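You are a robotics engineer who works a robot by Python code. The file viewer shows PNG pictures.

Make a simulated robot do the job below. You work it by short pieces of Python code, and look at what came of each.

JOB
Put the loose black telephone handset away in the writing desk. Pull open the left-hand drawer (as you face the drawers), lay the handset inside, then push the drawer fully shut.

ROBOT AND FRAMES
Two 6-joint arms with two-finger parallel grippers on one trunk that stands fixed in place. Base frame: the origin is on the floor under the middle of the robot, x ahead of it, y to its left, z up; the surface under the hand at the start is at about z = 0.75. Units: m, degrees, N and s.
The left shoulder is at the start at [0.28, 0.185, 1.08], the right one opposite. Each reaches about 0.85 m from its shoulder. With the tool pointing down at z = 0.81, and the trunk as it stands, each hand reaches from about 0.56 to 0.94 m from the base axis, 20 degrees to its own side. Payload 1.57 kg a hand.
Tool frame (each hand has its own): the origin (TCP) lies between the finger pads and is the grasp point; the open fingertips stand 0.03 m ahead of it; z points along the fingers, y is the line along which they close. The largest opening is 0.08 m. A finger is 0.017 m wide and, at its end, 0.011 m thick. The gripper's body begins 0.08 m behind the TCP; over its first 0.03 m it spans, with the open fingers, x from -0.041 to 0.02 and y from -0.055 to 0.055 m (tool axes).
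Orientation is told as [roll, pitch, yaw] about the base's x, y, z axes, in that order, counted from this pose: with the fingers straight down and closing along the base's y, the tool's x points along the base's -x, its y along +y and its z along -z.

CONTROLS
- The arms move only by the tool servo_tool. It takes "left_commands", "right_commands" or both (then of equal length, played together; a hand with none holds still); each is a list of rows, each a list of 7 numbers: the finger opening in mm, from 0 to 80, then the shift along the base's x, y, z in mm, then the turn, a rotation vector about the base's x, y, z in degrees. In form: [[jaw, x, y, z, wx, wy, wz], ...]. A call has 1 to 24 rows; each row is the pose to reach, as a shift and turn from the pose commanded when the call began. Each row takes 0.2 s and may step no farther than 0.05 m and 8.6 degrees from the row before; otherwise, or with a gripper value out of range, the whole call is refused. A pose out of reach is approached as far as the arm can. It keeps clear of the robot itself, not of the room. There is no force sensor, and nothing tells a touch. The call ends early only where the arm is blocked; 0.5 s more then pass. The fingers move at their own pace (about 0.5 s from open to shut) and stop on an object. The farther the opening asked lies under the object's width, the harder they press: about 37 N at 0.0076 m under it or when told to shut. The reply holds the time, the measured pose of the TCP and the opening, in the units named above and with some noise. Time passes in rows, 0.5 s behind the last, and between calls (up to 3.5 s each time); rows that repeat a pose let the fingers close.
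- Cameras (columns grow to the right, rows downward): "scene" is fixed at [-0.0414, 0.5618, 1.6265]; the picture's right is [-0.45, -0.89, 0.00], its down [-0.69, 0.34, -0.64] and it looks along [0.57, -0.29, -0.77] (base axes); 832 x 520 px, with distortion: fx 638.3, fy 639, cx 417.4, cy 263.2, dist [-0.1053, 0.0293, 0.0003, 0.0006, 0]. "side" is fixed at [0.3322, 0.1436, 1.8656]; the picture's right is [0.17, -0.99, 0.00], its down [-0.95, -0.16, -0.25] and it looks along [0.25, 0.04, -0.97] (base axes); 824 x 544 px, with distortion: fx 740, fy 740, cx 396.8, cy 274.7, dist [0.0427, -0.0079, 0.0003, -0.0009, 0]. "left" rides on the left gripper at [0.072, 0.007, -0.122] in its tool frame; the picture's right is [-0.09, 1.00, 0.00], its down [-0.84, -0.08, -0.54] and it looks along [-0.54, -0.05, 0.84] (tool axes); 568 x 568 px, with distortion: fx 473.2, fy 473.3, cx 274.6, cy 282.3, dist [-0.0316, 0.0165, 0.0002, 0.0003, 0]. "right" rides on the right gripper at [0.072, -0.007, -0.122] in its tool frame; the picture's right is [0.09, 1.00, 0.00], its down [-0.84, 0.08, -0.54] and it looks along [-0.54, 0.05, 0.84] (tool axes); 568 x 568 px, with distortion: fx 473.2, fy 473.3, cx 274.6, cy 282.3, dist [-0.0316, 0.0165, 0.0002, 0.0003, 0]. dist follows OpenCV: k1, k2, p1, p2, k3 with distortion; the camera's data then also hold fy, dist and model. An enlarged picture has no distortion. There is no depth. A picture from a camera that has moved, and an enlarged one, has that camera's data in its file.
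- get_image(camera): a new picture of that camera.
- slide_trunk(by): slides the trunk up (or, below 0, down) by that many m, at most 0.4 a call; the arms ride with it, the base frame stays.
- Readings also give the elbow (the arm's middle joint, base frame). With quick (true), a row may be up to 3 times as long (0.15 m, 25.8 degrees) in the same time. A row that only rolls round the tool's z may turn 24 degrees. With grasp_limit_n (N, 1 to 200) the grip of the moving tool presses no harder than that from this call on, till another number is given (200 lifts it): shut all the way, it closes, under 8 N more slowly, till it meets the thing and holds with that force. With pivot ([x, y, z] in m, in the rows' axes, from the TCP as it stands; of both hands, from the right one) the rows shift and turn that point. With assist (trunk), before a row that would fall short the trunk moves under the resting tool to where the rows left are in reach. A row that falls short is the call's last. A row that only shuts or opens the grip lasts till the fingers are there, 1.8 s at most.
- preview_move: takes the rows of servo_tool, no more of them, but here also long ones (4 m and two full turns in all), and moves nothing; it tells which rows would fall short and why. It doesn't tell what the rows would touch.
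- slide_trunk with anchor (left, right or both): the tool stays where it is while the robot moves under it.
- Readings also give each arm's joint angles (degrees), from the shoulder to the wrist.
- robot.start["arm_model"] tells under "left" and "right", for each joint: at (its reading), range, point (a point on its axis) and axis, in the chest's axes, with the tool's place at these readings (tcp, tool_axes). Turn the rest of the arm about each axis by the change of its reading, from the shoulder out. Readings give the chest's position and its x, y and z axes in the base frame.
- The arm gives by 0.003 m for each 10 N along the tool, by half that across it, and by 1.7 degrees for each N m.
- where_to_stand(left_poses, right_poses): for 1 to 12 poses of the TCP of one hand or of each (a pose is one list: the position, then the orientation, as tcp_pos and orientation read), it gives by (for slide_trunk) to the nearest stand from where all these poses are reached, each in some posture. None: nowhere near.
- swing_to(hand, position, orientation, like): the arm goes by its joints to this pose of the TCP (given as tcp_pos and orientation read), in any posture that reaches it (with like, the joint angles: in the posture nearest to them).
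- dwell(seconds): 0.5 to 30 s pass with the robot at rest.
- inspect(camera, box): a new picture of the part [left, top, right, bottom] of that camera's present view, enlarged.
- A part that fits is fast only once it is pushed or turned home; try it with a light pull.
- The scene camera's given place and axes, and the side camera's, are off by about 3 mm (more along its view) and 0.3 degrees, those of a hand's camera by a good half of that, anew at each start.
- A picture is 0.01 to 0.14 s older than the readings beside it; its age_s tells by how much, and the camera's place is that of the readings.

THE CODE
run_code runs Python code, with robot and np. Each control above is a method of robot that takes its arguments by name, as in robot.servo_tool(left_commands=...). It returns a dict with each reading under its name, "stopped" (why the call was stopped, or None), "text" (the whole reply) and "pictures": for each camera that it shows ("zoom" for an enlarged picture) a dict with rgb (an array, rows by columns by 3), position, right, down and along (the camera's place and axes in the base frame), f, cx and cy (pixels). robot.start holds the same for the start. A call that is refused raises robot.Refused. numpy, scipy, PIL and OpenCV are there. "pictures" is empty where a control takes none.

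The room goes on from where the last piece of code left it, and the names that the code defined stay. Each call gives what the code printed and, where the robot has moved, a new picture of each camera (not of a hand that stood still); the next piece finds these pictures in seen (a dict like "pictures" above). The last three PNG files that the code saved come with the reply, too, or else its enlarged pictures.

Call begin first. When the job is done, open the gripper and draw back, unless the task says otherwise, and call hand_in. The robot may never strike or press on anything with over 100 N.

Request:
begin()

```text
The code runs in /workdir/runs/start0.
time: 0.0
left_tcp_pos: [0.4054, 0.4675, 1.0575]
left_orientation: [0.0, 0.0, 0.0]
left_gripper_width: 0.08
left_joint angles: [66.1, 1.5, 0.0, 120.6, 0.0, 57.9, -66.1]
left_elbow: [0.2969, 0.2248, 1.4091]
right_tcp_pos: [0.6135, 0.0565, 1.0238]
right_orientation: [0.1, 0.1, 0.0]
right_gripper_width: 0.0799
right_joint angles: [-36.0, 20.3, 0.0, 102.1, 0.0, 57.6, 36.0]
right_elbow: [0.3996, -0.1018, 1.3756]
trunk travel left (down, up): [-0.675, 0.315]
chest position: [0.2805, 0.0005, 1.0794]
chest axes: [[1.0, 0.0, -0.0001], [0.0, 1.0, -0.0001], [0.0001, 0.0001, 1.0]]
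at 0 s; pictures: scene, right, left, side
```

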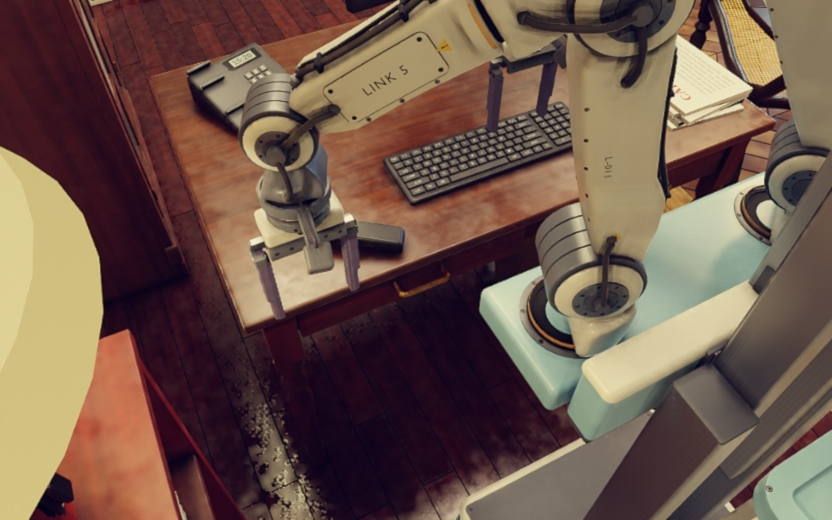

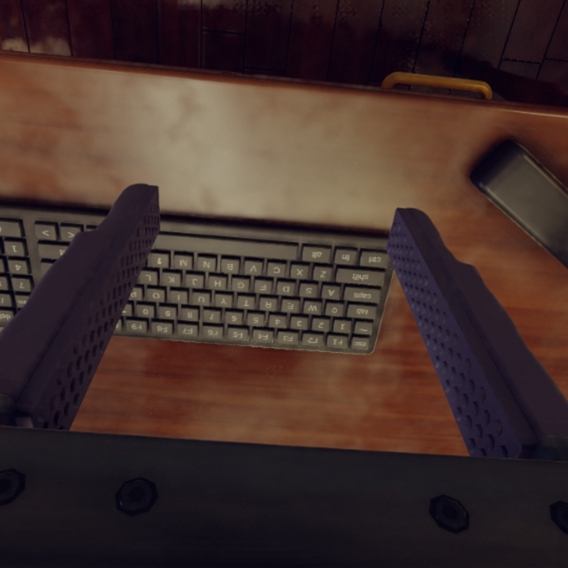

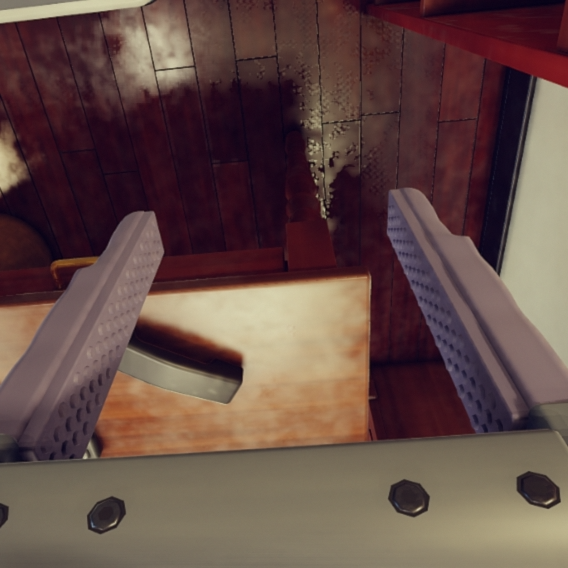

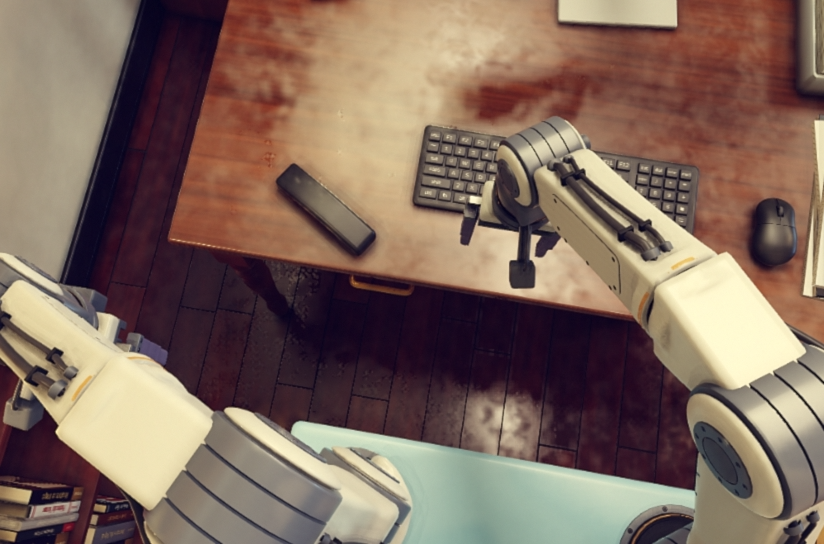

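```python
import cv2, json
from PIL import Image
from scipy.spatial.transform import Rotation as Rot
for k,v in robot.start.items():
    if k=='pictures':
        for c,p in v.items():
            print(c,{a:(b if a!='rgb' else b.shape) for a,b in p.items()})
    elif k!='text': print(k,v)
r=robot.inspect(camera='scene',box=[230,180,530,380])
print(r['text'])
r2=robot.inspect(camera='side',box=[230,130,490,330])
print({a:(b if a!='rgb' else b.shape) for a,b in r2['pictures']['zoom'].items()})
```

```text
stopped None
time 0.0
left_tcp_pos [0.4054, 0.4675, 1.0575]
left_orientation [0.0, 0.0, 0.0]
left_gripper_width 0.08
left_joint angles [66.1, 1.5, 0.0, 120.6, 0.0, 57.9, -66.1]
left_elbow [0.2969, 0.2248, 1.4091]
right_tcp_pos [0.6135, 0.0565, 1.0238]
right_orientation [0.1, 0.1, 0.0]
right_gripper_width 0.0799
right_joint angles [-36.0, 20.3, 0.0, 102.1, 0.0, 57.6, 36.0]
right_elbow [0.3996, -0.1018, 1.3756]
trunk travel left (down, up) [-0.675, 0.315]
chest position [0.2805, 0.0005, 1.0794]
chest axes [[1.0, 0.0, -0.0001], [0.0, 1.0, -0.0001], [0.0001, 0.0001, 1.0]]
scene {'position': array([-0.0414,  0.5618,  1.6265]), 'right': array([-0.447 , -0.8945,  0.    ]), 'down': array([-0.6877,  0.3437, -0.6395]), 'along': array([ 0.572 , -0.2859, -0.7688]), 'f': 638.3, 'cx': 417.4, 'cy': 263.2, 'fy': 639.0, 'dist': array([-0.1053,  0.0293,  0.0003,  0.0006,  0.    ]), 'model': 'radial', 'age_s': 0.032, 'rgb': (520, 832, 3)}
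right {'position': array([0.5397, 0.0516, 1.1471]), 'right': array([-9.150e-02,  9.958e-01, -4.000e-04]), 'down': array([0.8367, 0.0771, 0.5422]), 'along': array([ 0.54  ,  0.0493, -0.8403]), 'f': 473.2, 'cx': 274.6, 'cy': 282.3, 'fy': 473.3, 'dist': array([-0.0316,  0.0165,  0.0002,  0.0003,  0.    ]), 'model': 'radial', 'age_s': 0.031, 'rgb': (568, 568, 3)}
left {'position': array([0.3347, 0.4752, 1.179 ]), 'right': array([9.190e-02, 9.958e-01, 6.000e-04]), 'down': array([ 0.8376, -0.0776,  0.5407]), 'along': array([ 0.5385, -0.0491, -0.8413]), 'f': 473.2, 'cx': 274.6, 'cy': 282.3, 'fy': 473.3, 'dist': array([-0.0316,  0.0165,  0.0002,  0.0003,  0.    ]), 'model': 'radial', 'age_s': 0.035, 'rgb': (568, 568, 3)}
side {'position': array([0.3322, 0.1436, 1.8656]), 'right': array([ 0.1687, -0.9857,  0.    ]), 'down': array([-0.9541, -0.1633, -0.2511]), 'along': array([ 0.2475,  0.0424, -0.9679]), 'f': 740.0, 'cx': 396.8, 'cy': 274.7, 'fy': 740.0, 'dist': array([ 0.0427, -0.0079,  0.0003, -0.0009,  0.    ]), 'model': 'radial', 'age_s': 0.029, 'rgb': (544, 824, 3)}
arm_model {'left': {'at': [66.11, 1.51, 0.0, 120.63, -0.01, 57.86, -66.1], 'range': [[-112.0, 112.0], [-18.0, 155.0], [0.0, 0.0], [2.0, 147.0], [-164.0, 164.0], [-115.0, 115.0], [-172.0, 172.0]], 'point': [[-0.0001, 0.1849, -0.0999], [-0.0001, 0.1849, 0.0001], [0.001, 0.1873, 0.0987], [0.0178, 0.2253, 0.3277], [0.0574, 0.3147, 0.3081], [0.1254, 0.4681, 0.2027], [0.1254, 0.4681, 0.1327]], 'axis': [[-0.0001, -0.0001, 1.0], [-0.9143, 0.405, 0.0], [0.0, 0.0, 0.0], [-0.9143, 0.405, 0.0], [-0.343, -0.7742, 0.5319], [-0.9143, 0.4051, 0.0], [0.0, -0.0001, 1.0]], 'slides': [False, False, False, False, False, False, False], 'tcp': [0.1254, 0.4682, -0.0223], 'tool_axes': [[-1.0, 0.0, 0.0], [0.0, 1.0, 0.0001], [0.0, 0.0001, -1.0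]]}, 'right': {'at': [-35.95, 20.29, 0.0, 102.07, -0.01, 57.64, 35.95], 'range': [[-112.0, 112.0], [-18.0, 155.0], [0.0, 0.0], [2.0, 147.0], [-164.0, 164.0], [-115.0, 115.0], [-172.0, 172.0]], 'point': [[-0.0001, -0.1851, -0.0999], [-0.0001, -0.1851, 0.0001], [0.0276, -0.165, 0.0926], [0.1191, -0.0986, 0.296], [0.1982, -0.0412, 0.2761], [0.3337, 0.057, 0.17], [0.3338, 0.057, 0.1]], 'axis': [[0.0001, 0.0001, -1.0], [-0.5871, 0.8095, 0.0], [0.0, 0.0, 0.0], [-0.5871, 0.8095, 0.0], [0.6838, 0.4959, -0.5352], [-0.5871, 0.8095, -0.0001], [0.0001, 0.0, -1.0]], 'slides': [False, False, False, False, False, False, False], 'tcp': [0.3338, 0.057, -0.055], 'tool_axes': [[-1.0, 0.0, -0.0001], [0.0, 1.0, 0.0], [0.0001, 0.0, -1.0]]}}
2.56 times; it has an f, cx and cy of its own
{'position': array([0.3322, 0.1436, 1.8656]), 'right': array([ 0.1687, -0.9857,  0.    ]), 'down': array([-0.9541, -0.1633, -0.2511]), 'along': array([ 0.2475,  0.0424, -0.9679]), 'f': 2011.9, 'cx': 511.4, 'cy': 392.6, 'age_s': 0.029, 'rgb': (543, 824, 3)}
at 0 s; pictures: 002_zoom.png, 003_zoom.png
```

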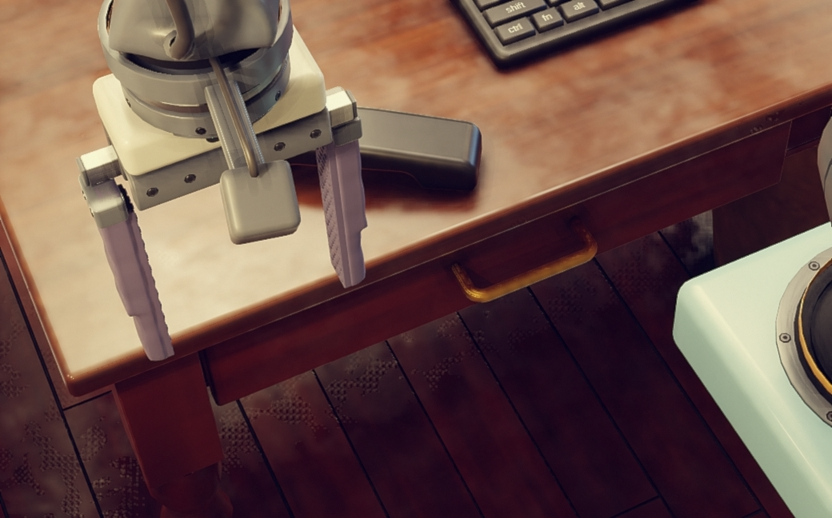

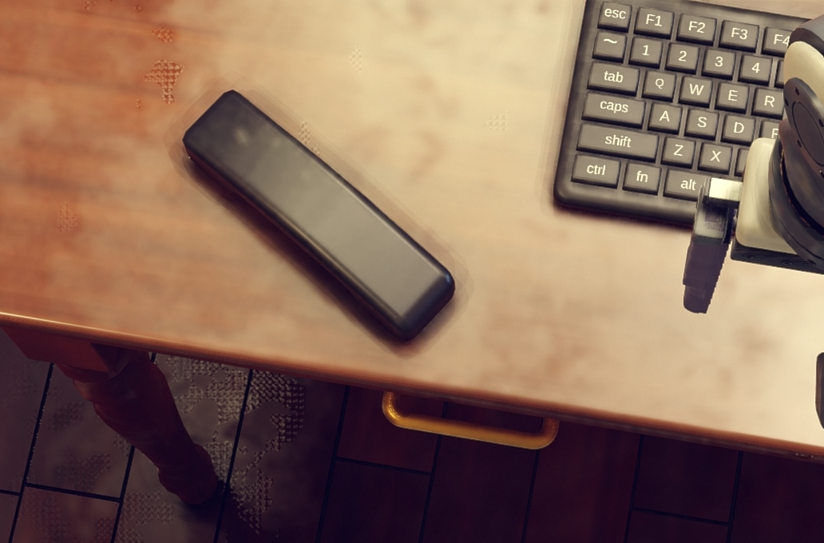

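```python
def Kd(p):
    K=np.array([[p['f'],0,p['cx']],[0,p.get('fy',p['f']),p['cy']],[0,0,1.]])
    d=np.array(p.get('dist',np.zeros(5)),float)
    return K,d
def ray(p,u,v):
    K,d=Kd(p)
    n=cv2.undistortPoints(np.array([[[u,v]]],float),K,d)[0,0]
    w=n[0]*np.array(p['right'])+n[1]*np.array(p['down'])+np.array(p['along'])
    return np.array(p['position'],float), w/np.linalg.norm(w)
def onz(p,u,v,z):
    o,w=ray(p,u,v); return o+w*(z-o[2])/w[2]
def onx(p,u,v,x):
    o,w=ray(p,u,v); return o+w*(x-o[0])/w[0]
def proj(p,P):
    K,d=Kd(p)
    R=np.array([p['right'],p['down'],p['along']])
    q=(np.atleast_2d(P)-np.array(p['position']))@R.T
    uv,_=cv2.projectPoints(q.reshape(-1,1,3),np.zeros(3),np.zeros(3),K,d)
    return uv.reshape(-1,2)
def tri(*obs):
    A=np.zeros((3,3));b=np.zeros(3);rs=[]
    for p,u,v in obs:
        o,w=ray(p,u,v);M=np.eye(3)-np.outer(w,w);A+=M;b+=M@o;rs.append((o,M))
    X=np.linalg.solve(A,b)
    return X.round(4),[round(float(np.linalg.norm(M@(X-o))),4) for o,M in rs]
np.set_printoptions(precision=4,suppress=True)
S=robot.start['pictures']
zs=r['pictures']['zoom'];zd=r2['pictures']['zoom']
print('desk corner',tri((zs,72,385),(S['side'],169,238),(S['left'],370,273)))
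print('handle L corner',tri((zs,476,296),(zd,393,417)))
print('handle R corner',tri((zs,592,250),(zd,545,442)))
print('handle mid',tri((zs,535,275),(zd,468,432),(S['right'],438,82)))
print('handset R near',tri((zs,474,180),(zd,408,338)))
print('handset R far',tri((zs,476,125),(zd,452,280)))
for uv in [(232,93),(186,142),(452,280),(405,330)]:
    print(uv,onz(zd,*uv,0.775))
for uv in [(169,238),(400,282),(630,319),(228,0)]:
    print(uv,onz(S['side'],*uv,0.75))
```

```text
desk corner (array([0.6149, 0.5545, 0.7436]), [0.0019, 0.0036, 0.0033])
handle L corner (array([0.6106, 0.2654, 0.6736]), [0.0013, 0.0013])
handle R corner (array([0.6099, 0.1708, 0.6755]), [0.0006, 0.0006])
handle mid (array([0.6095, 0.2166, 0.6691]), [0.0031, 0.0014, 0.0037])
handset R near (array([0.6334, 0.2548, 0.7737]), [0.0006, 0.0006])
handset R far (array([0.6678, 0.2357, 0.7868]), [0.0012, 0.0012])
(232, 93) [0.7613 0.3822 0.775 ]
(186, 142) [0.727  0.4023 0.775 ]
(452, 280) [0.6705 0.2358 0.775 ]
(405, 330) [0.6369 0.2568 0.775 ]
(169, 238) [0.6159 0.5551 0.75  ]
(400, 282) [0.6068 0.1856 0.75  ]
(630, 319) [ 0.6087 -0.1707  0.75  ]
(228, 0) [1.0469 0.5584 0.75  ]
at 0 s; pictures: none, as the robot has not moved
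```

```python
from scipy.optimize import least_squares
AM=robot.start['arm_model']
R0=np.diag([-1.,1,-1])
def Rof(o): return Rot.from_euler('xyz',o,degrees=True).as_matrix()@R0
def oof(R): return Rot.from_matrix(R@R0.T).as_euler('xyz',degrees=True)
def fk(h,q,chest=(0.2805,0.0005,1.0794)):
    m=AM[h];R=np.eye(3);t=np.zeros(3);pts=[]
    for i in range(7):
        p=np.array(m['point'][i]);a=np.array(m['axis'][i])
        pts.append(R@p+t+chest)
        if np.linalg.norm(a)<.5: continue
        Ri=Rot.from_rotvec(a/np.linalg.norm(a)*np.radians(q[i]-m['at'][i])).as_matrix()
        t=t+R@(p-Ri@p);R=R@Ri
    return R@np.array(m['tcp'])+t+chest, R@np.array(m['tool_axes']).T, np.array(pts)
idx=[0,1,3,4,5,6]
def ik(h,P,Rt,q0,chest=(0.2805,0.0005,1.0794)):
    rg=np.array(AM[h]['range'])[idx]
    def f(x):
        q=np.zeros(7);q[idx]=x;p,R,_=fk(h,q,chest)
        return np.r_[(p-P)*5,Rot.from_matrix(R@Rt.T).as_rotvec()]
    x0=np.clip(np.array(q0,float)[idx],rg[:,0]+.01,rg[:,1]-.01)
    s=least_squares(f,x0,bounds=(rg[:,0],rg[:,1]),x_scale=50)
    q=np.zeros(7);q[idx]=s.x
    return q,np.linalg.norm(s.fun)
def toolR(z,y):
    z=np.array(z,float);z/=np.linalg.norm(z);y=np.array(y,float);y-=z*(y@z);y/=np.linalg.norm(y)
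    return np.array([np.cross(y,z),y,z]).T
print(fk('left',AM['left']['at']))
def handleR(tilt,sgn=1,yaw=0):
    t=np.radians(tilt)
    z=[np.sin(t),0,-np.cos(t)];y=sgn*np.array([np.cos(t),0,np.sin(t)])
    return Rot.from_euler('z',yaw,degrees=True).as_matrix()@toolR(z,y)
for h in ['left','right']:
  for sgn in [1,-1]:
    q=AM[h]['at']
    for x,tilt in [(0.61,60),(0.55,60),(0.55,45),(0.5,45),(0.5,20),(0.45,20),(0.41,20),(0.41,5)]:
        Rt=handleR(tilt,sgn);P=np.array([x,0.218,0.675])
        q,e=ik(h,P,Rt,q)
        w=robot.where_to_stand(**{h+'_poses':[list(P)+list(oof(Rt))]})
        print(h,sgn,x,tilt,q.round(0),round(e,3),fk(h,q)[2][3],w['text'][:100])
```

```text
(array([0.4059, 0.4687, 1.0571]), array([[-1.    ,  0.    ,  0.    ],
       [ 0.    ,  1.    ,  0.0001],
       [ 0.    ,  0.0001, -1.    ]]), array([[0.2804, 0.1854, 0.9795],
       [0.2804, 0.1854, 1.0795],
       [0.2815, 0.1878, 1.1781],
       [0.2983, 0.2258, 1.4071],
       [0.3379, 0.3152, 1.3875],
       [0.4059, 0.4686, 1.2821],
       [0.4059, 0.4686, 1.2121]]))
left 1 0.61 60 [  14.   95.    0.  131.  -12. -105. -100.] 0.0 [0.5955 0.2617 1.0148] by: 0.0
left 1 0.55 60 [  24.  103.    0.  135.  -22. -115. -112.] 0.0 [0.5661 0.3102 0.9695] by: 0.0
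left 1 0.55 45 [  16.   91.    0.  142.  -12.  -97. -103.] 0.0 [0.5947 0.2783 1.0364] by: 0.0
left 1 0.5 45 [  28.  100.    0.  145.  -20. -105. -117.] 0.0 [0.5602 0.3365 0.989 ] by: 0.0
left 1 0.5 20 [  13.   77.    0.  147.   -5.  -64. -100.] 0.021 [0.6004 0.2595 1.1169] by: 0.1
left 1 0.45 20 [  23.   86.    0.  147.  -10.  -70. -108.] 0.146 [0.5855 0.3121 1.0669] by: 0.1
left 1 0.41 20 [  46.   96.    0.  147.  -19.  -77. -130.] 0.212 [0.5048 0.4174 1.0081] by: 0.1
left 1 0.41 5 [  17.   78.    0.  147.   -2.  -46. -105.] 0.142 [0.5953 0.281  1.1105] by: 0.1
left -1 0.61 60 [  16.   95.    0.  131.  164.  104. -102.] 0.025 [0.5913 0.2774 1.0148] by: 0.0
left -1 0.55 60 [  24.  103.    0.  135.  158.  115. -112.] 0.0 [0.5663 0.3098 0.9697] by: 0.0
left -1 0.55 45 [  21.   91.    0.  142.  164.   96. -107.] 0.03 [0.5872 0.3006 1.0361] by: 0.0
left -1 0.5 45 [  28.  100.    0.  145.  160.  105. -116.] 0.0 [0.5605 0.336  0.9892] by: 0.0
left -1 0.5 20 [  24.   77.    0.  147.  164.   62. -106.] 0.111 [0.5795 0.3211 1.1171] by: 0.1
left -1 0.45 20 [  31.   86.    0.  147.  164.   69. -114.] 0.157 [0.5623 0.3575 1.066 ] by: 0.1
left -1 0.41 20 [  46.   96.    0.  147.  161.   77. -130.] 0.212 [0.5058 0.4165 1.0085] by: 0.1
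left -1 0.41 5 [  33.   77.    0.  147.  164.   43. -111.] 0.205 [0.557  0.3625 1.1168] by: 0.1
right 1 0.61 60 [-71.  86.   0.  82.  79. -57.  77.] 0.0 [0.3852 0.1286 1.0654] by: -0.1
right 1 0.55 60 [-79.  85.   0.  86.  85. -59.  80.] 0.0 [0.3407 0.1402 1.0701] by: None
right 1 0.55 45 [-75.  78.   0.  91.  86. -43.  75.] 0.0 [0.3674 0.1324 1.1138] by: -0.3
right 1 0.5 45 [-81.  77.   0.  94.  90. -44.  78.] 0.0 [0.3292 0.1402 1.1168] by: None
right 1 0.5 20 [-70.  70.   0.  96. 111. -20.  47.] 0.0 [0.3875 0.1176 1.1599] by: 0.0
right 1 0.45 20 [-77.  69.   0.  99. 109. -21.  56.] 0.0 [0.352  0.1267 1.1645] by: None
right 1 0.41 20 [-83.  69.   0. 101. 110. -21.  60.] 0.0 [0.3217 0.1315 1.1666] by: None
right 1 0.41 5 [-75.  67.   0. 100. 158. -13.   6.] 0.0 [0.3639 0.1207 1.1748] by: -0.5
right -1 0.61 60 [ -71.   86.    0.   82. -102.   57.   77.] 0.0 [0.3852 0.1286 1.0655] by: -0.1
right -1 0.55 60 [-79.  85.   0.  86. -95.  59.  80.] 0.0 [0.3407 0.1403 1.0702] by: None
right -1 0.55 45 [-75.  78.   0.  92. -94.  43.  75.] 0.0 [0.3674 0.1324 1.1139] by: -0.3
right -1 0.5 45 [-81.  77.   0.  94. -90.  44.  78.] 0.0 [0.3292 0.1402 1.1169] by: None
right -1 0.5 20 [-70.  70.   0.  96. -69.  20.  47.] 0.0 [0.3874 0.1176 1.16  ] by: 0.0
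right -1 0.45 20 [-77.  69.   0.  99. -71.  21.  56.] 0.0 [0.352  0.1267 1.1646] by: None
right -1 0.41 20 [-83.  69.   0. 101. -70.  21.  61.] 0.0 [0.3217 0.1315 1.1667] by: None
right -1 0.41 5 [-75.  67.   0. 100. -22.  13.   7.] 0.0 [0.3637 0.1207 1.1748] by: -0.5
at 0 s; pictures: scene, side
```

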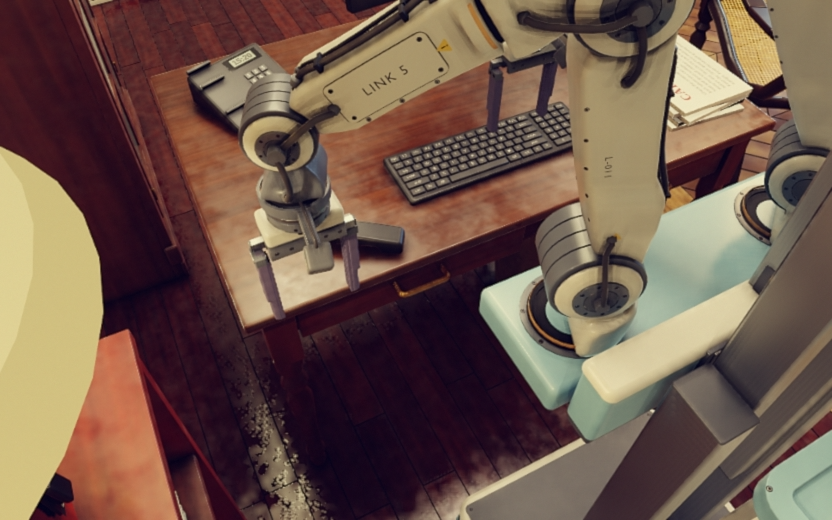

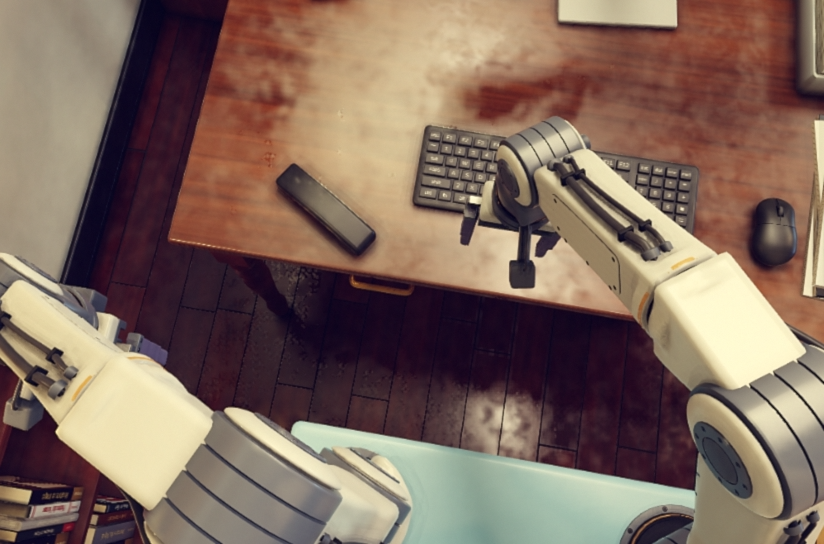

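```python
def margin(h,q):
    rg=np.array(AM[h]['range'])[idx];x=q[idx]
    return np.minimum(x-rg[:,0],rg[:,1]-x).min()
for dz in [0.05,0.12,0.2,0.28]:
  ch=np.array([0.2805,0.0005,1.0794+dz])
  print('dz',dz)
  q=np.array([14,95,0,131,-12,-105,-100.])
  for x,tilt in [(0.575,55),(0.61,55),(0.55,55),(0.55,45),(0.5,45),(0.5,30),(0.45,30),(0.45,15),(0.40,15),(0.40,5)]:
        Rt=handleR(tilt,1);P=np.array([x,0.218,0.675])
        q,e=ik('left',P,Rt,q,ch)
        pts=fk('left',q,ch)[2]
        print('  ',x,tilt,q.round(0),round(e,3),round(margin('left',q)),pts[3],pts[5])
```

```text
dz 0.05
   0.575 55 [  16.  103.    0.  126.  -14. -103. -103.] 0.0 12 [0.5799 0.274  1.0212] [0.3906 0.218  0.804 ]
   0.61 55 [ 13.  99.   0. 123. -10. -97. -99.] 0.0 18 [0.5917 0.2553 1.0431] [0.4256 0.218  0.804 ]
   0.55 55 [  21.  106.    0.  128.  -18. -106. -108.] 0.0 9 [0.5661 0.2948 1.0042] [0.3656 0.218  0.804 ]
   0.55 45 [  16.   99.    0.  132.  -12.  -95. -103.] 0.0 15 [0.5868 0.2759 1.0447] [0.3908 0.218  0.834 ]
   0.5 45 [  28.  106.    0.  135.  -20. -102. -115.] 0.0 12 [0.5502 0.3311 1.0059] [0.3408 0.218  0.834 ]
   0.5 30 [  17.   94.    0.  140.   -8.  -83. -104.] 0.0 7 [0.5916 0.2803 1.0712] [0.3874 0.218  0.8698]
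   0.45 30 [  30.  102.    0.  143.  -14.  -91. -117.] 0.0 4 [0.5529 0.3414 1.0263] [0.3374 0.218  0.8698]
   0.45 15 [  16.   90.    0.  143.   -5.  -68. -104.] 0.0 4 [0.5958 0.2779 1.0945] [0.3917 0.218  0.8923]
   0.4 15 [  28.   99.    0.  147.   -7.  -79. -116.] 0.0 0 [0.5626 0.3357 1.0456] [0.3417 0.218  0.8923]
   0.4 5 [  18.   91.    0.  146.   -2.  -61. -107.] 0.0 1 [0.5924 0.2873 1.0899] [0.3803 0.218  0.8991]
dz 0.12
   0.575 55 [  16.  113.    0.  111.  -14.  -97. -101.] 0.0 18 [0.558  0.2675 1.04  ] [0.3906 0.218  0.804 ]
   0.61 55 [ 13. 109.   0. 108. -10. -92. -98.] 0.0 23 [0.5713 0.2507 1.0567] [0.4256 0.218  0.804 ]
   0.55 55 [  21.  115.    0.  112.  -17. -100. -106.] 0.0 15 [0.5438 0.2862 1.0271] [0.3656 0.218  0.804 ]
   0.55 45 [  16.  108.    0.  118.  -12.  -90. -102.] 0.0 25 [0.5686 0.2705 1.0617] [0.3908 0.218  0.834 ]
   0.5 45 [  28.  114.    0.  120.  -20.  -95. -113.] 0.0 20 [0.5313 0.3209 1.0323] [0.3408 0.218  0.834 ]
   0.5 30 [  17.  104.    0.  126.   -9.  -79. -103.] 0.0 21 [0.5774 0.2759 1.086 ] [0.3874 0.218  0.8698]
   0.45 30 [  30.  110.    0.  128.  -14.  -85. -115.] 0.0 19 [0.5372 0.3323 1.052 ] [0.3374 0.218  0.8698]
   0.45 15 [  16.  100.    0.  130.   -5.  -65. -104.] 0.0 17 [0.5847 0.2746 1.1061] [0.3917 0.218  0.8923]
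   0.4 15 [  28.  107.    0.  133.   -7.  -73. -115.] 0.0 14 [0.5485 0.3282 1.0691] [0.3417 0.218  0.8923]
   0.4 5 [  18.  101.    0.  132.   -2.  -58. -107.] 0.0 15 [0.581  0.2836 1.1031] [0.3803 0.218  0.8991]
dz 0.2
   0.575 55 [ 16. 124.   0.  90. -13. -88. -99.] 0.0 27 [0.5209 0.2565 1.0642] [0.3906 0.218  0.804 ]
   0.61 55 [ 13. 122.   0.  87. -10. -84. -96.] 0.0 31 [0.5343 0.2424 1.0756] [0.4256 0.218  0.804 ]
   0.55 55 [  21.  127.    0.   92.  -17.  -91. -103.] 0.0 24 [0.5073 0.2722 1.0553] [0.3656 0.218  0.804 ]
   0.55 45 [  16.  120.    0.   98.  -12.  -82. -100.] 0.0 33 [0.5368 0.2611 1.085 ] [0.3908 0.218  0.834 ]
   0.5 45 [  28.  124.    0.  101.  -20.  -87. -110.] 0.0 28 [0.5011 0.3045 1.0642] [0.3408 0.218  0.834 ]
   0.5 30 [  17.  115.    0.  108.   -9.  -72. -102.] 0.0 39 [0.551  0.2679 1.1084] [0.3874 0.218  0.8698]
   0.45 30 [  30.  120.    0.  110.  -15.  -77. -113.] 0.0 35 [0.5117 0.3177 1.0839] [0.3374 0.218  0.8698]
   0.45 15 [  16.  111.    0.  113.   -5.  -59. -103.] 0.0 34 [0.5616 0.2678 1.1264] [0.3917 0.218  0.8923]
   0.4 15 [  28.  117.    0.  115.   -8.  -66. -114.] 0.0 32 [0.5252 0.3157 1.0995] [0.3417 0.218  0.8923]
   0.4 5 [  18.  112.    0.  115.   -2.  -51. -107.] 0.0 32 [0.5583 0.2761 1.1252] [0.3803 0.218  0.8991]
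dz 0.28
   0.575 55 [ 16. 139.   0.  62. -14. -76. -96.] 0.0 16 [0.4614 0.2389 1.0881] [0.3906 0.218  0.804 ]
   0.61 55 [ 13. 137.   0.  59. -11. -71. -94.] 0.0 18 [0.4721 0.2284 1.0936] [0.4256 0.218  0.804 ]
   0.55 55 [ 21. 141.   0.  64. -17. -79. -99.] 0.0 14 [0.45   0.2503 1.0833] [0.3656 0.218  0.804 ]
   0.55 45 [ 16. 133.   0.  74. -12. -71. -98.] 0.0 22 [0.4879 0.2467 1.1096] [0.3908 0.218  0.834 ]
   0.5 45 [  28.  137.    0.   77.  -20.  -76. -106.] 0.0 18 [0.4566 0.2805 1.0964] [0.3408 0.218  0.834 ]
   0.5 30 [  17.  127.    0.   86.   -9.  -62. -100.] 0.0 28 [0.511  0.2557 1.1334] [0.3874 0.218  0.8698]
   0.45 30 [  30.  131.    0.   89.  -16.  -67. -110.] 0.0 24 [0.4752 0.2968 1.1167] [0.3374 0.218  0.8698]
   0.45 15 [  16.  123.    0.   92.   -5.  -50. -102.] 0.0 32 [0.526  0.2574 1.1503] [0.3917 0.218  0.8923]
   0.4 15 [  28.  127.    0.   95.   -8.  -56. -112.] 0.0 28 [0.4918 0.2979 1.1316] [0.3417 0.218  0.8923]
   0.4 5 [  18.  123.    0.   95.   -2.  -43. -106.] 0.0 32 [0.524  0.2649 1.1507] [0.3803 0.218  0.8991]
at 0 s; pictures: none, as the robot has not moved
```

```python
cmd={}
last={}
def sync(r,hands=('left','right')):
    for h in hands:
        if h+'_tcp_pos' in r:
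            cmd[h]=[np.array(r[h+'_tcp_pos'],float),Rof(r[h+'_orientation']),cmd.get(h,[0,0,80])[2]]
def show(r,h):
    print(h,'t',r.get('time'),'pos',r[h+'_tcp_pos'],'ori',r[h+'_orientation'],'w',r[h+'_gripper_width'],'q',r[h+'_joint angles'],'chest',r.get('chest position'),'stop',r['stopped'])
def mkrows(h,way,step=0.025,astep=6,start=None):
    # way: list of (P,R,jaw); returns absolute poses
    P0,Rr,j0=start or cmd[h];out=[]
    for P,R,j in way:
        P=P0 if P is None else np.array(P,float);R=Rr if R is None else R;j=j0 if j is None else j
        rv=Rot.from_matrix(R@Rr.T).as_rotvec()
        n=max(1,int(np.ceil(max(np.linalg.norm(P-P0)/step,np.degrees(np.linalg.norm(rv))/astep)-1e-6)))
        for i in range(1,n+1):
            s=i/n;out.append((P0+(P-P0)*s,Rot.from_rotvec(rv*s).as_matrix()@Rr,j))
        P0,Rr,j0=P,R,j
    return out
def rel(h,poses):
    P0,Rr,_=cmd[h]
    return [[float(j)]+[float(v) for v in (P-P0)*1000]+[float(v) for v in Rot.from_matrix(R@Rr.T).as_rotvec(degrees=True)] for P,R,j in poses]
def prev(h,way):
    r=robot.preview_move(**{h+'_commands':rel(h,mkrows(h,way,step=0.08,astep=15))[:24]})
    print(r['text']);return r
def go(h,way,step=0.025,astep=6,**kw):
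    poses=mkrows(h,way,step,astep)
    while poses:
        ch,poses=poses[:24],poses[24:]
        r=robot.servo_tool(**{h+'_commands':rel(h,ch)},**kw)
        last['r']=r
        cmd[h]=[ch[-1][0].copy(),ch[-1][1].copy(),ch[-1][2]]
        err=np.array(r[h+'_tcp_pos'])-cmd[h][0]
        if r['stopped'] or np.linalg.norm(err)>0.012:
            print('!!',r['text']);sync(r,[h]);show(r,h);return r
    show(r,h);print('   err mm',(err*1000).round(1),'deg',Rot.from_matrix(Rof(r[h+'_orientation'])@cmd[h][1].T).as_rotvec(degrees=True).round(1))
    return r
sync(robot.start)
go('right',[([0.58,-0.12,1.02],None,80)])
go('left',[([0.47,0.36,1.0],None,80)])
r=robot.slide_trunk(by=0.18);print(r['text']);sync(r)
prev('left',[([0.47,0.25,0.86],Rof([0,0,0]),80)])
```

```text
right t 2.3 pos [0.5804, -0.1173, 1.0206] ori [0.2, 0.1, 0.0] w 0.0799 q [-12.5, 4.6, 0.0, 125.2, 0.1, 50.2, 12.4] chest [0.2805, 0.0005, 1.0794] stop None
   err mm [0.4 2.7 0.6] deg [ 0.1 -0.  -0. ]
left t 4.1 pos [0.4691, 0.3604, 0.9994] ori [0.1, 0.1, 0.0] w 0.08 q [42.6, -1.1, 0.0, 136.9, -0.2, 44.2, -42.4] chest [0.2805, 0.0004, 1.0794] stop None
   err mm [-0.9  0.4 -0.6] deg [ 0.1  0.1 -0. ]
time: 6.8
left_tcp_pos: [0.4701, 0.3593, 1.1797]
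left_orientation: [0.0, 0.0, 0.0]
left_gripper_width: 0.08
left_joint angles: [42.6, -1.1, 0.0, 136.8, 0.0, 44.4, -42.6]
left_elbow: [0.301, 0.2044, 1.5867]
right_tcp_pos: [0.5813, -0.119, 1.1999]
right_orientation: [0.1, 0.1, 0.0]
right_gripper_width: 0.0799
right_joint angles: [-12.5, 4.7, 0.0, 125.0, 0.0, 50.3, 12.5]
right_elbow: [0.3418, -0.1689, 1.5844]
trunk travel left (down, up): [-0.855, 0.135]
chest position: [0.2801, -0.0004, 1.2573]
chest axes: [[1.0, 0.0, -0.0001], [0.0, 1.0, 0.0], [0.0001, 0.0, 1.0]]
left hand would fall short: row 2, 3, 4, 5 (row 2: joint 3 at its end (1 is at the shoulder); short by 0.043 m and 0.0 degrees; another posture of the arm reaches the last pose; with assist the robot looks for a place from which the rows are in reach)
at 7 s; pictures: scene, right, left, side
```

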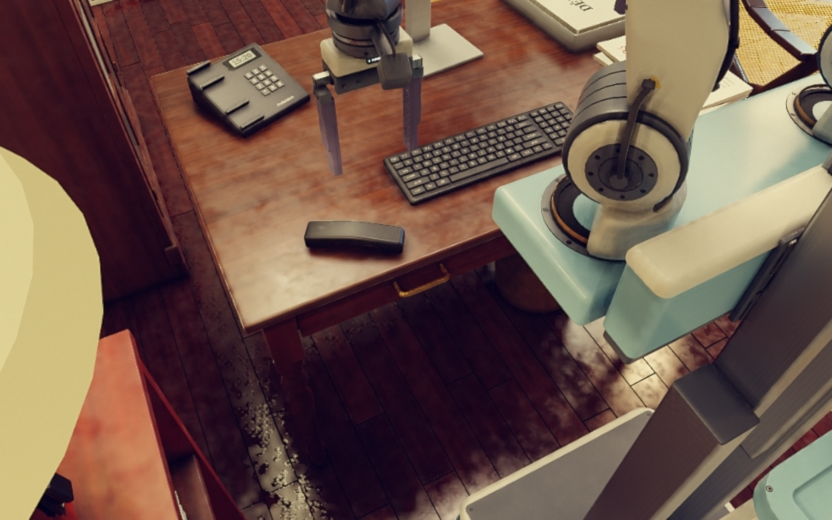

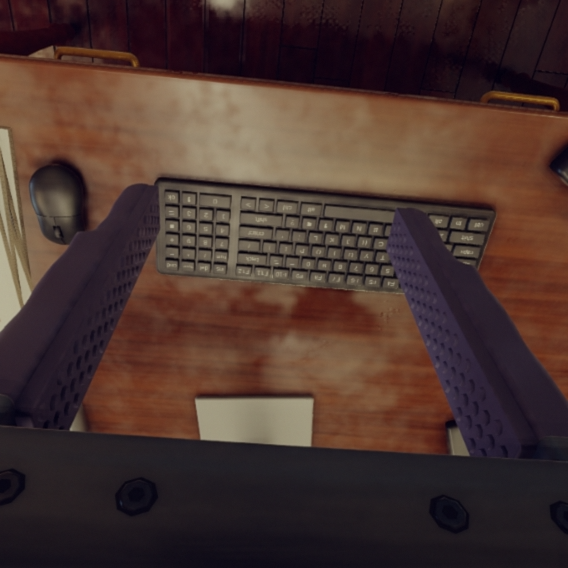

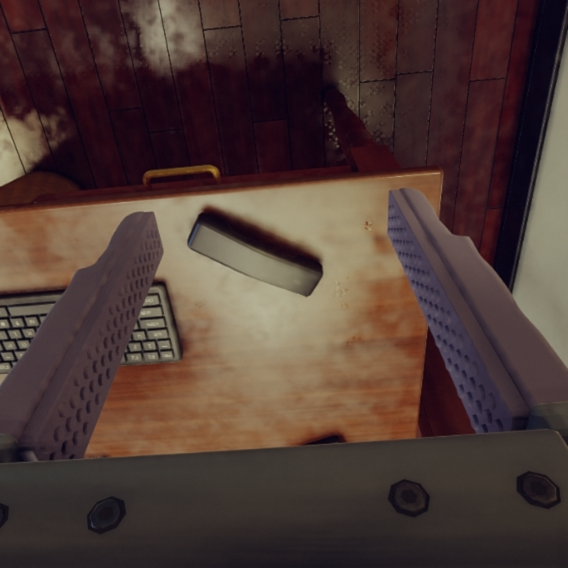

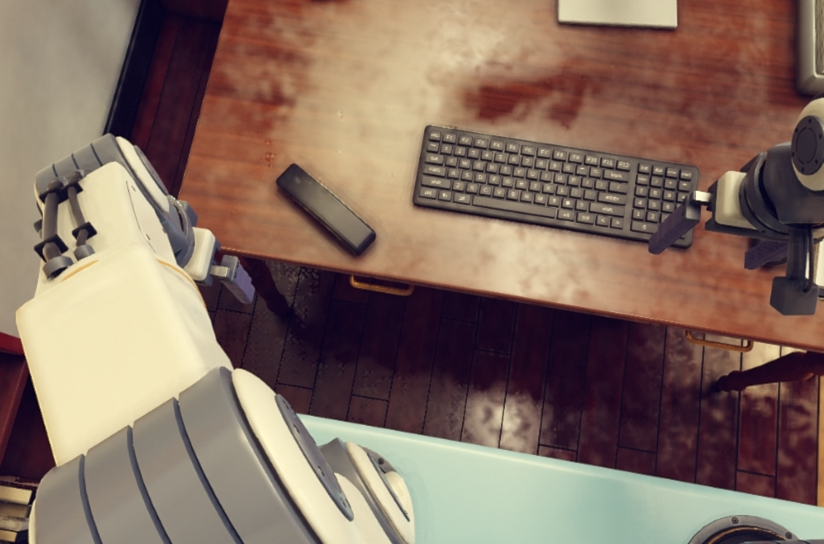

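```python
A=dict(seen)
zs2=robot.inspect(camera='scene',box=[285,190,465,310])['pictures']['zoom']
zl=robot.inspect(camera='left',box=[130,130,340,340])['pictures']['zoom']
way=[([0.57,0.33,1.12],Rof([0,0,0]),80),([0.57,0.28,0.92],None,80),([0.48,0.24,0.82],None,80)]
p=prev('left',way)
if 'short' not in p['text']: go('left',way,step=0.035)
```

```text
every row is in reach
left t 10.4 pos [0.48, 0.2409, 0.8215] ori [0.0, 0.0, 0.0] w 0.08 q [15.7, 74.0, 0.0, 136.6, 0.0, -30.7, -15.7] chest [0.2801, -0.0004, 1.2574] stop None
   err mm [0.  0.9 1.5] deg [0. 0. 0.]
at 10 s; pictures: scene, left, side, 042_zoom.png, 043_zoom.png
```

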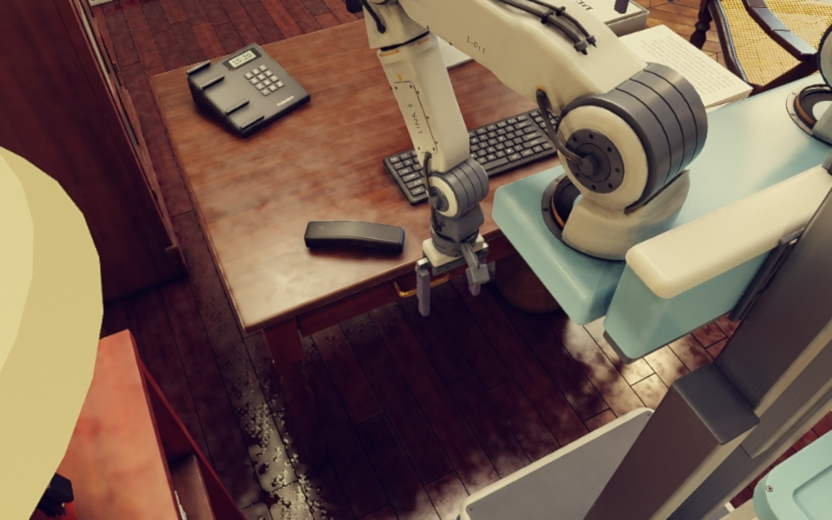

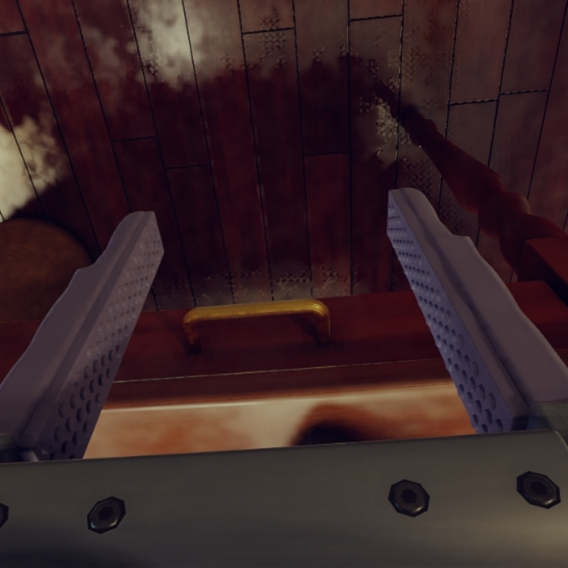

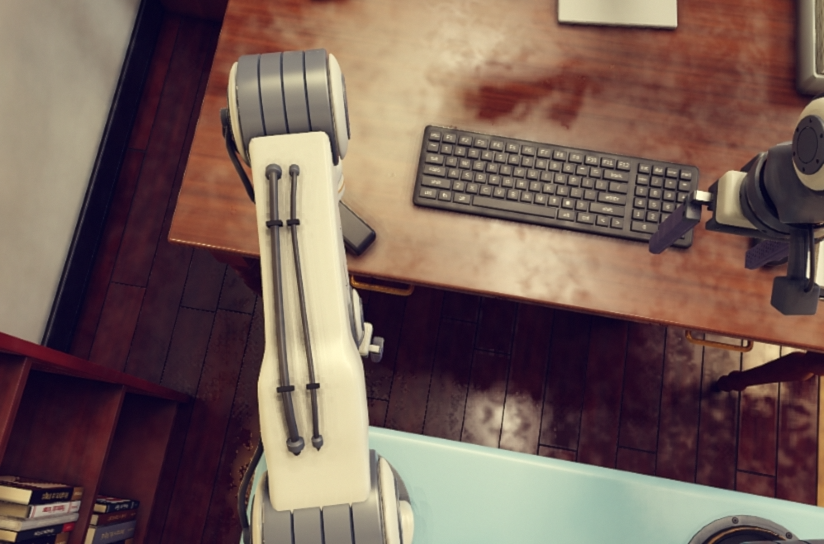

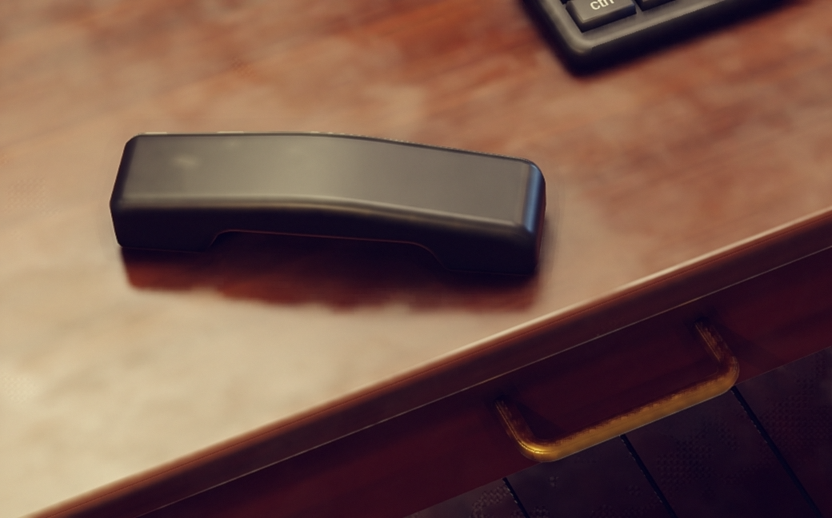

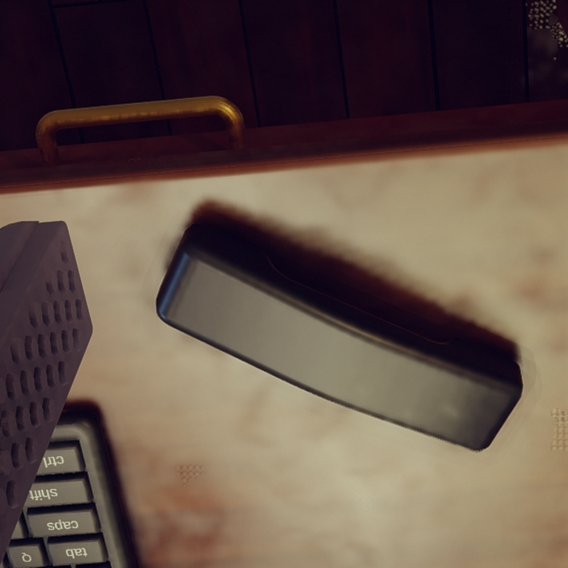

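```python
B=dict(seen)
zb=robot.inspect(camera='left',box=[160,240,360,440])['pictures']['zoom']
print(tri((zs2,535,450),(zl,222,105),(zd,393,417),(B['left'],320,306)))
print(tri((zs2,728,378),(zl,50,122),(zd,545,442),(B['left'],191,316)))
print('post L',tri((zs2,502,403),(B['left'],323,341)))
print('post R',tri((zs2,703,325),(B['left'],194,349)))
Rg=handleR(55,1)
way=[([0.50,0.23,0.76],handleR(20,1),80),([0.54,0.218,0.724],Rg,40)]
p=prev('left',way)
if 'short' not in p['text']: go('left',way)
def savebright(p,name,g=0.55):
    im=(255*(p['rgb']/255.)**g).astype(np.uint8);Image.fromarray(im).save(name)
savebright(zb,'zb.png')
```

```text
(array([0.6106, 0.2626, 0.6717]), [0.0044, 0.0039, 0.0021, 0.0028])
(array([0.611 , 0.1696, 0.6703]), [0.0021, 0.0011, 0.001, 0.0024])
post L (array([0.6549, 0.2627, 0.655 ]), [0.0006, 0.0006])
post R (array([0.6639, 0.1557, 0.6425]), [0.0005, 0.0005])
every row is in reach
left t 15.4 pos [0.5409, 0.2189, 0.7245] ori [54.9, 0.1, -90.2] w 0.0399 q [24.3, 117.4, 0.0, 110.4, -19.9, -99.5, -108.1] chest [0.2801, -0.0004, 1.2574] stop None
   err mm [0.9 0.9 0.5] deg [ 0.1  0.1 -0.2]
at 15 s; pictures: scene, left, side, zb.png
```

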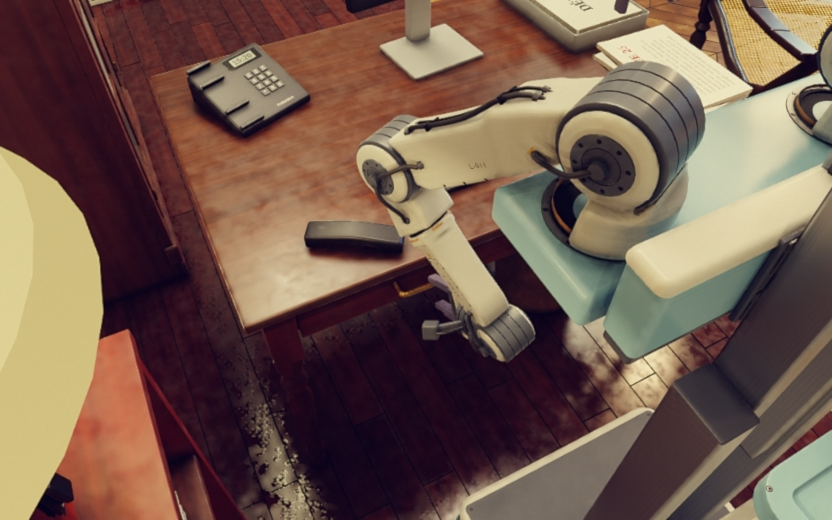

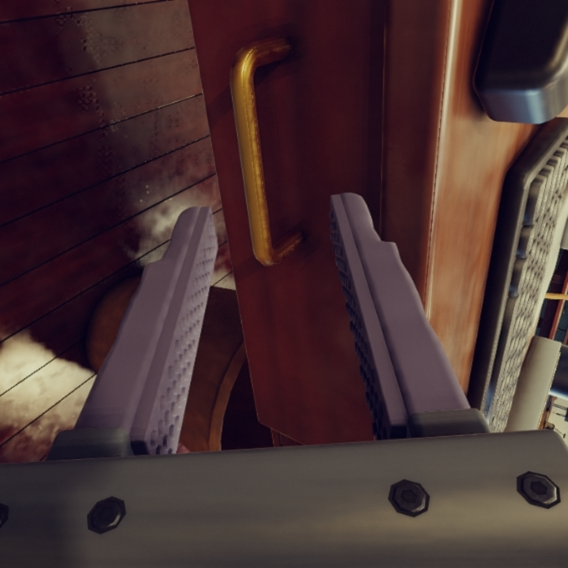

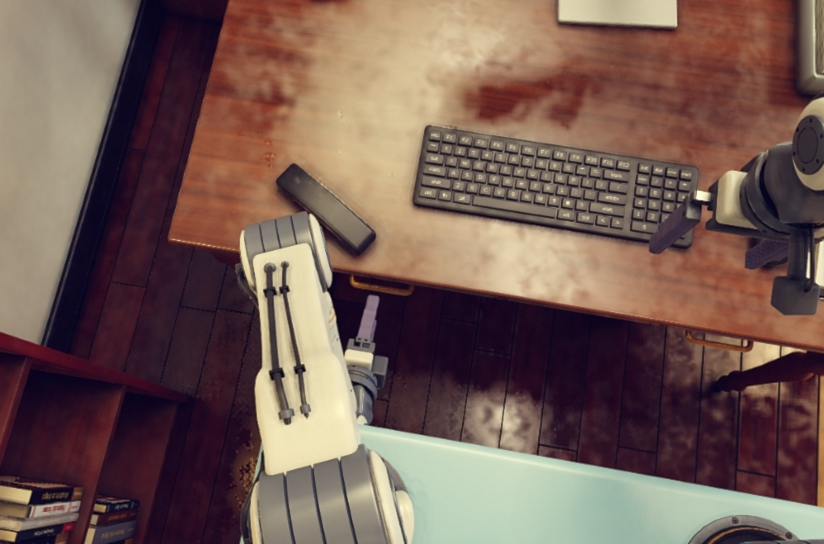

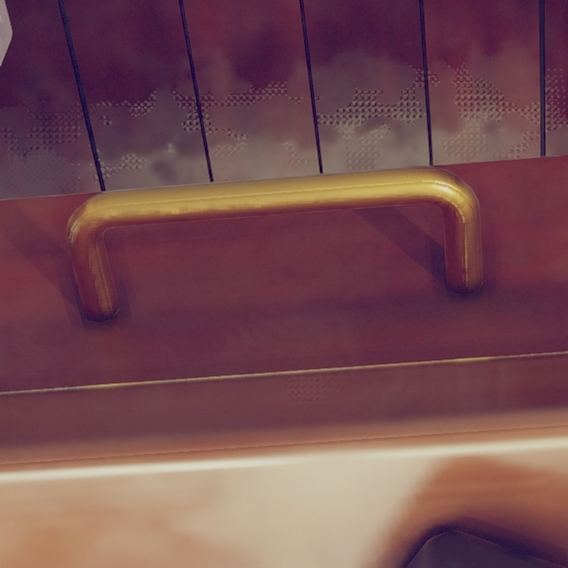

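```python
C=dict(seen)
print('bar L corner',tri((zb,455,187),(C['left'],245,60)))
print('bar R corner',tri((zb,88,215),(C['left'],265,257)))
print('post L',tri((zb,464,283),(C['left'],285,46)))
print('post R',tri((zb,101,311),(C['left'],298,239)))
def line_xz(obs):
    # line parallel to y: each obs gives a ray in xz
    A_=[];b_=[]
    for p,u,v in obs:
        o,w=ray(p,u,v);n=np.array([w[2],-w[0]]);n/=np.linalg.norm(n);A_.append(n);b_.append(n@o[[0,2]])
    s=np.linalg.lstsq(np.array(A_),np.array(b_),rcond=None)[0]
    return s,(np.array(A_)@s-b_).round(4)
print('bar',line_xz([(zb,270,196),(C['left'],251,160),(zd,468,432),(zs2,640,418)]))
print('bar',line_xz([(zb,270,196),(C['left'],251,160)]))
print('desk under edge',line_xz([(zb,280,375),(C['left'],383,130)]))
print('desk top edge',line_xz([(zb,280,458),(C['left'],442,130)]))
print('drawer bottom edge',line_xz([(zb,520,158),(C['left'],207,110)]))
print('drawer right bottom corner',onx(C['left'],258,420,0.642))
print('drawer L',onx(zs,218,403,0.642), 'R',onx(zs,781,183,0.642))
savebright(C['left'],'c.png')
```

```text
bar L corner (array([0.6151, 0.2623, 0.6624]), [0.0007, 0.0007])
bar R corner (array([0.6164, 0.1648, 0.6599]), [0.0001, 0.0001])
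post L (array([0.6487, 0.2633, 0.6605]), [0.0003, 0.0003])
post R (array([0.6471, 0.1622, 0.6619]), [0.001, 0.001])
bar (array([0.6113, 0.6645]), array([ 0.0002, -0.0014, -0.0011,  0.0022]))
bar (array([0.6153, 0.6593]), array([0., 0.]))
desk under edge (array([0.616 , 0.7259]), array([0., 0.]))
desk top edge (array([0.6189, 0.7475]), array([-0., -0.]))
drawer bottom edge (array([0.6478, 0.6042]), array([0., 0.]))
drawer right bottom corner [ 0.642  -0.0203  0.6099]
drawer L [0.642  0.461  0.6239] R [ 0.642  -0.023   0.6186]
at 15 s; pictures: c.png
```

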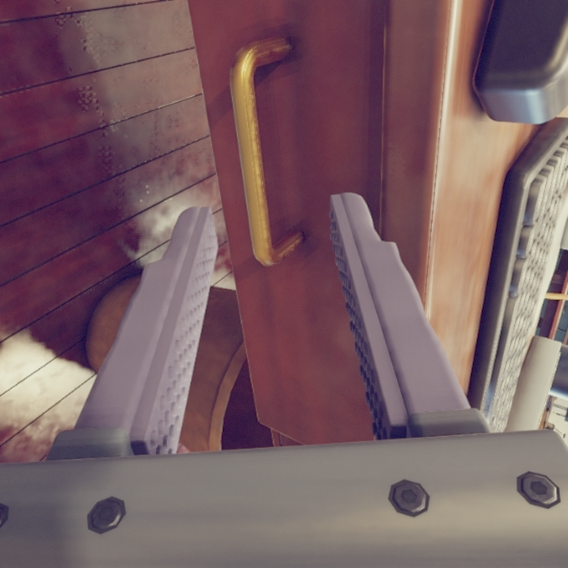

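```python
bar=np.array([0.6145,0.214,0.661])
zt=Rg[:,2]
go('left',[(bar-0.07*zt,Rg,30),(bar-0.035*zt,Rg,30)],step=0.012)
p=robot.get_image(camera='left')['pictures']['left']
print(proj(p,[bar,bar+[0,0.04,0],bar-[0,0.04,0]]))
```

```text
left t 17.3 pos [0.5859, 0.2137, 0.6826] ori [54.9, 0.1, -90.2] w 0.0299 q [13.7, 119.2, 0.0, 97.1, -11.1, -90.4, -98.2] chest [0.2801, -0.0004, 1.2573] stop None
   err mm [ 0.1 -0.3  1.5] deg [ 0.1  0.1 -0.2]
[[268.8184 212.9906]
 [256.2159  97.4832]
 [278.6602 303.1311]]
at 17 s; pictures: scene, left, side
```

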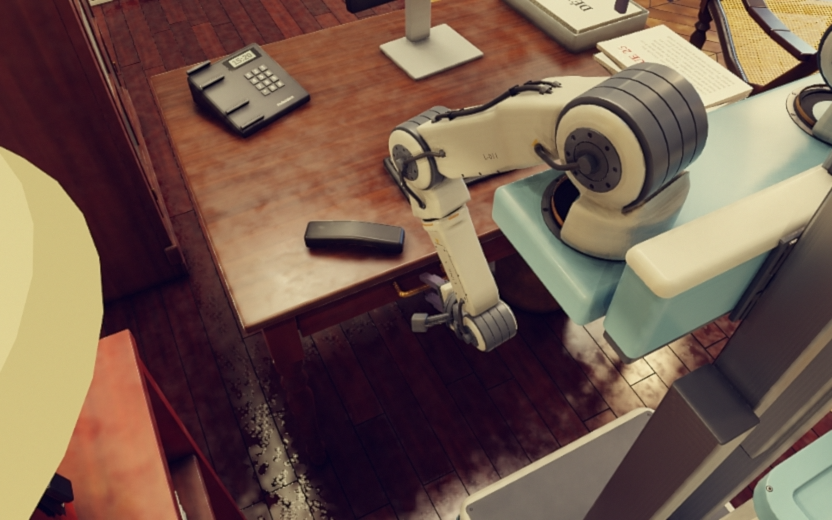

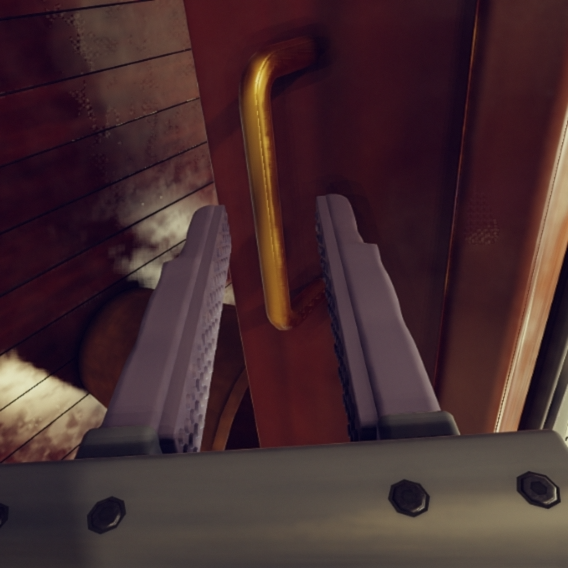

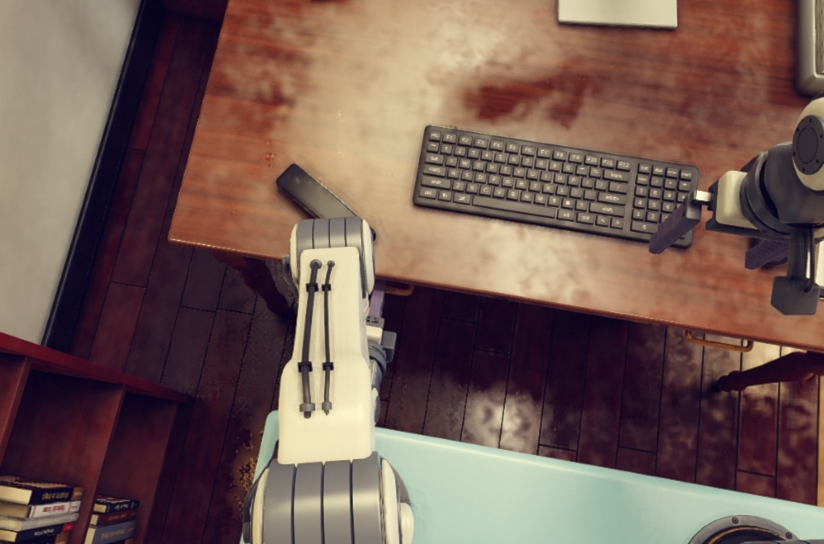

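```python
go('left',[(bar-0.025*zt,Rg,24),(bar-0.014*zt-[0,0,0.0005],Rg,24)],step=0.006)
go('left',[(None,None,0),(None,None,0),(None,None,0)])
```

```text
left t 18.5 pos [0.6028, 0.214, 0.6689] ori [54.9, 0.0, -90.0] w 0.0241 q [11.9, 119.9, 0.0, 92.3, -9.7, -86.6, -96.5] chest [0.2801, -0.0003, 1.2573] stop None
   err mm [-0.2  0.   0.4] deg [0.  0.1 0. ]
left t 19.4 pos [0.603, 0.2147, 0.6678] ori [54.8, -0.1, -89.9] w 0.0097 q [11.9, 120.0, 0.0, 92.3, -9.7, -86.5, -96.2] chest [0.2801, -0.0004, 1.2573] stop None
   err mm [-0.   0.7 -0.7] deg [-0.1  0.2  0.1]
at 19 s; pictures: scene, left, side
```

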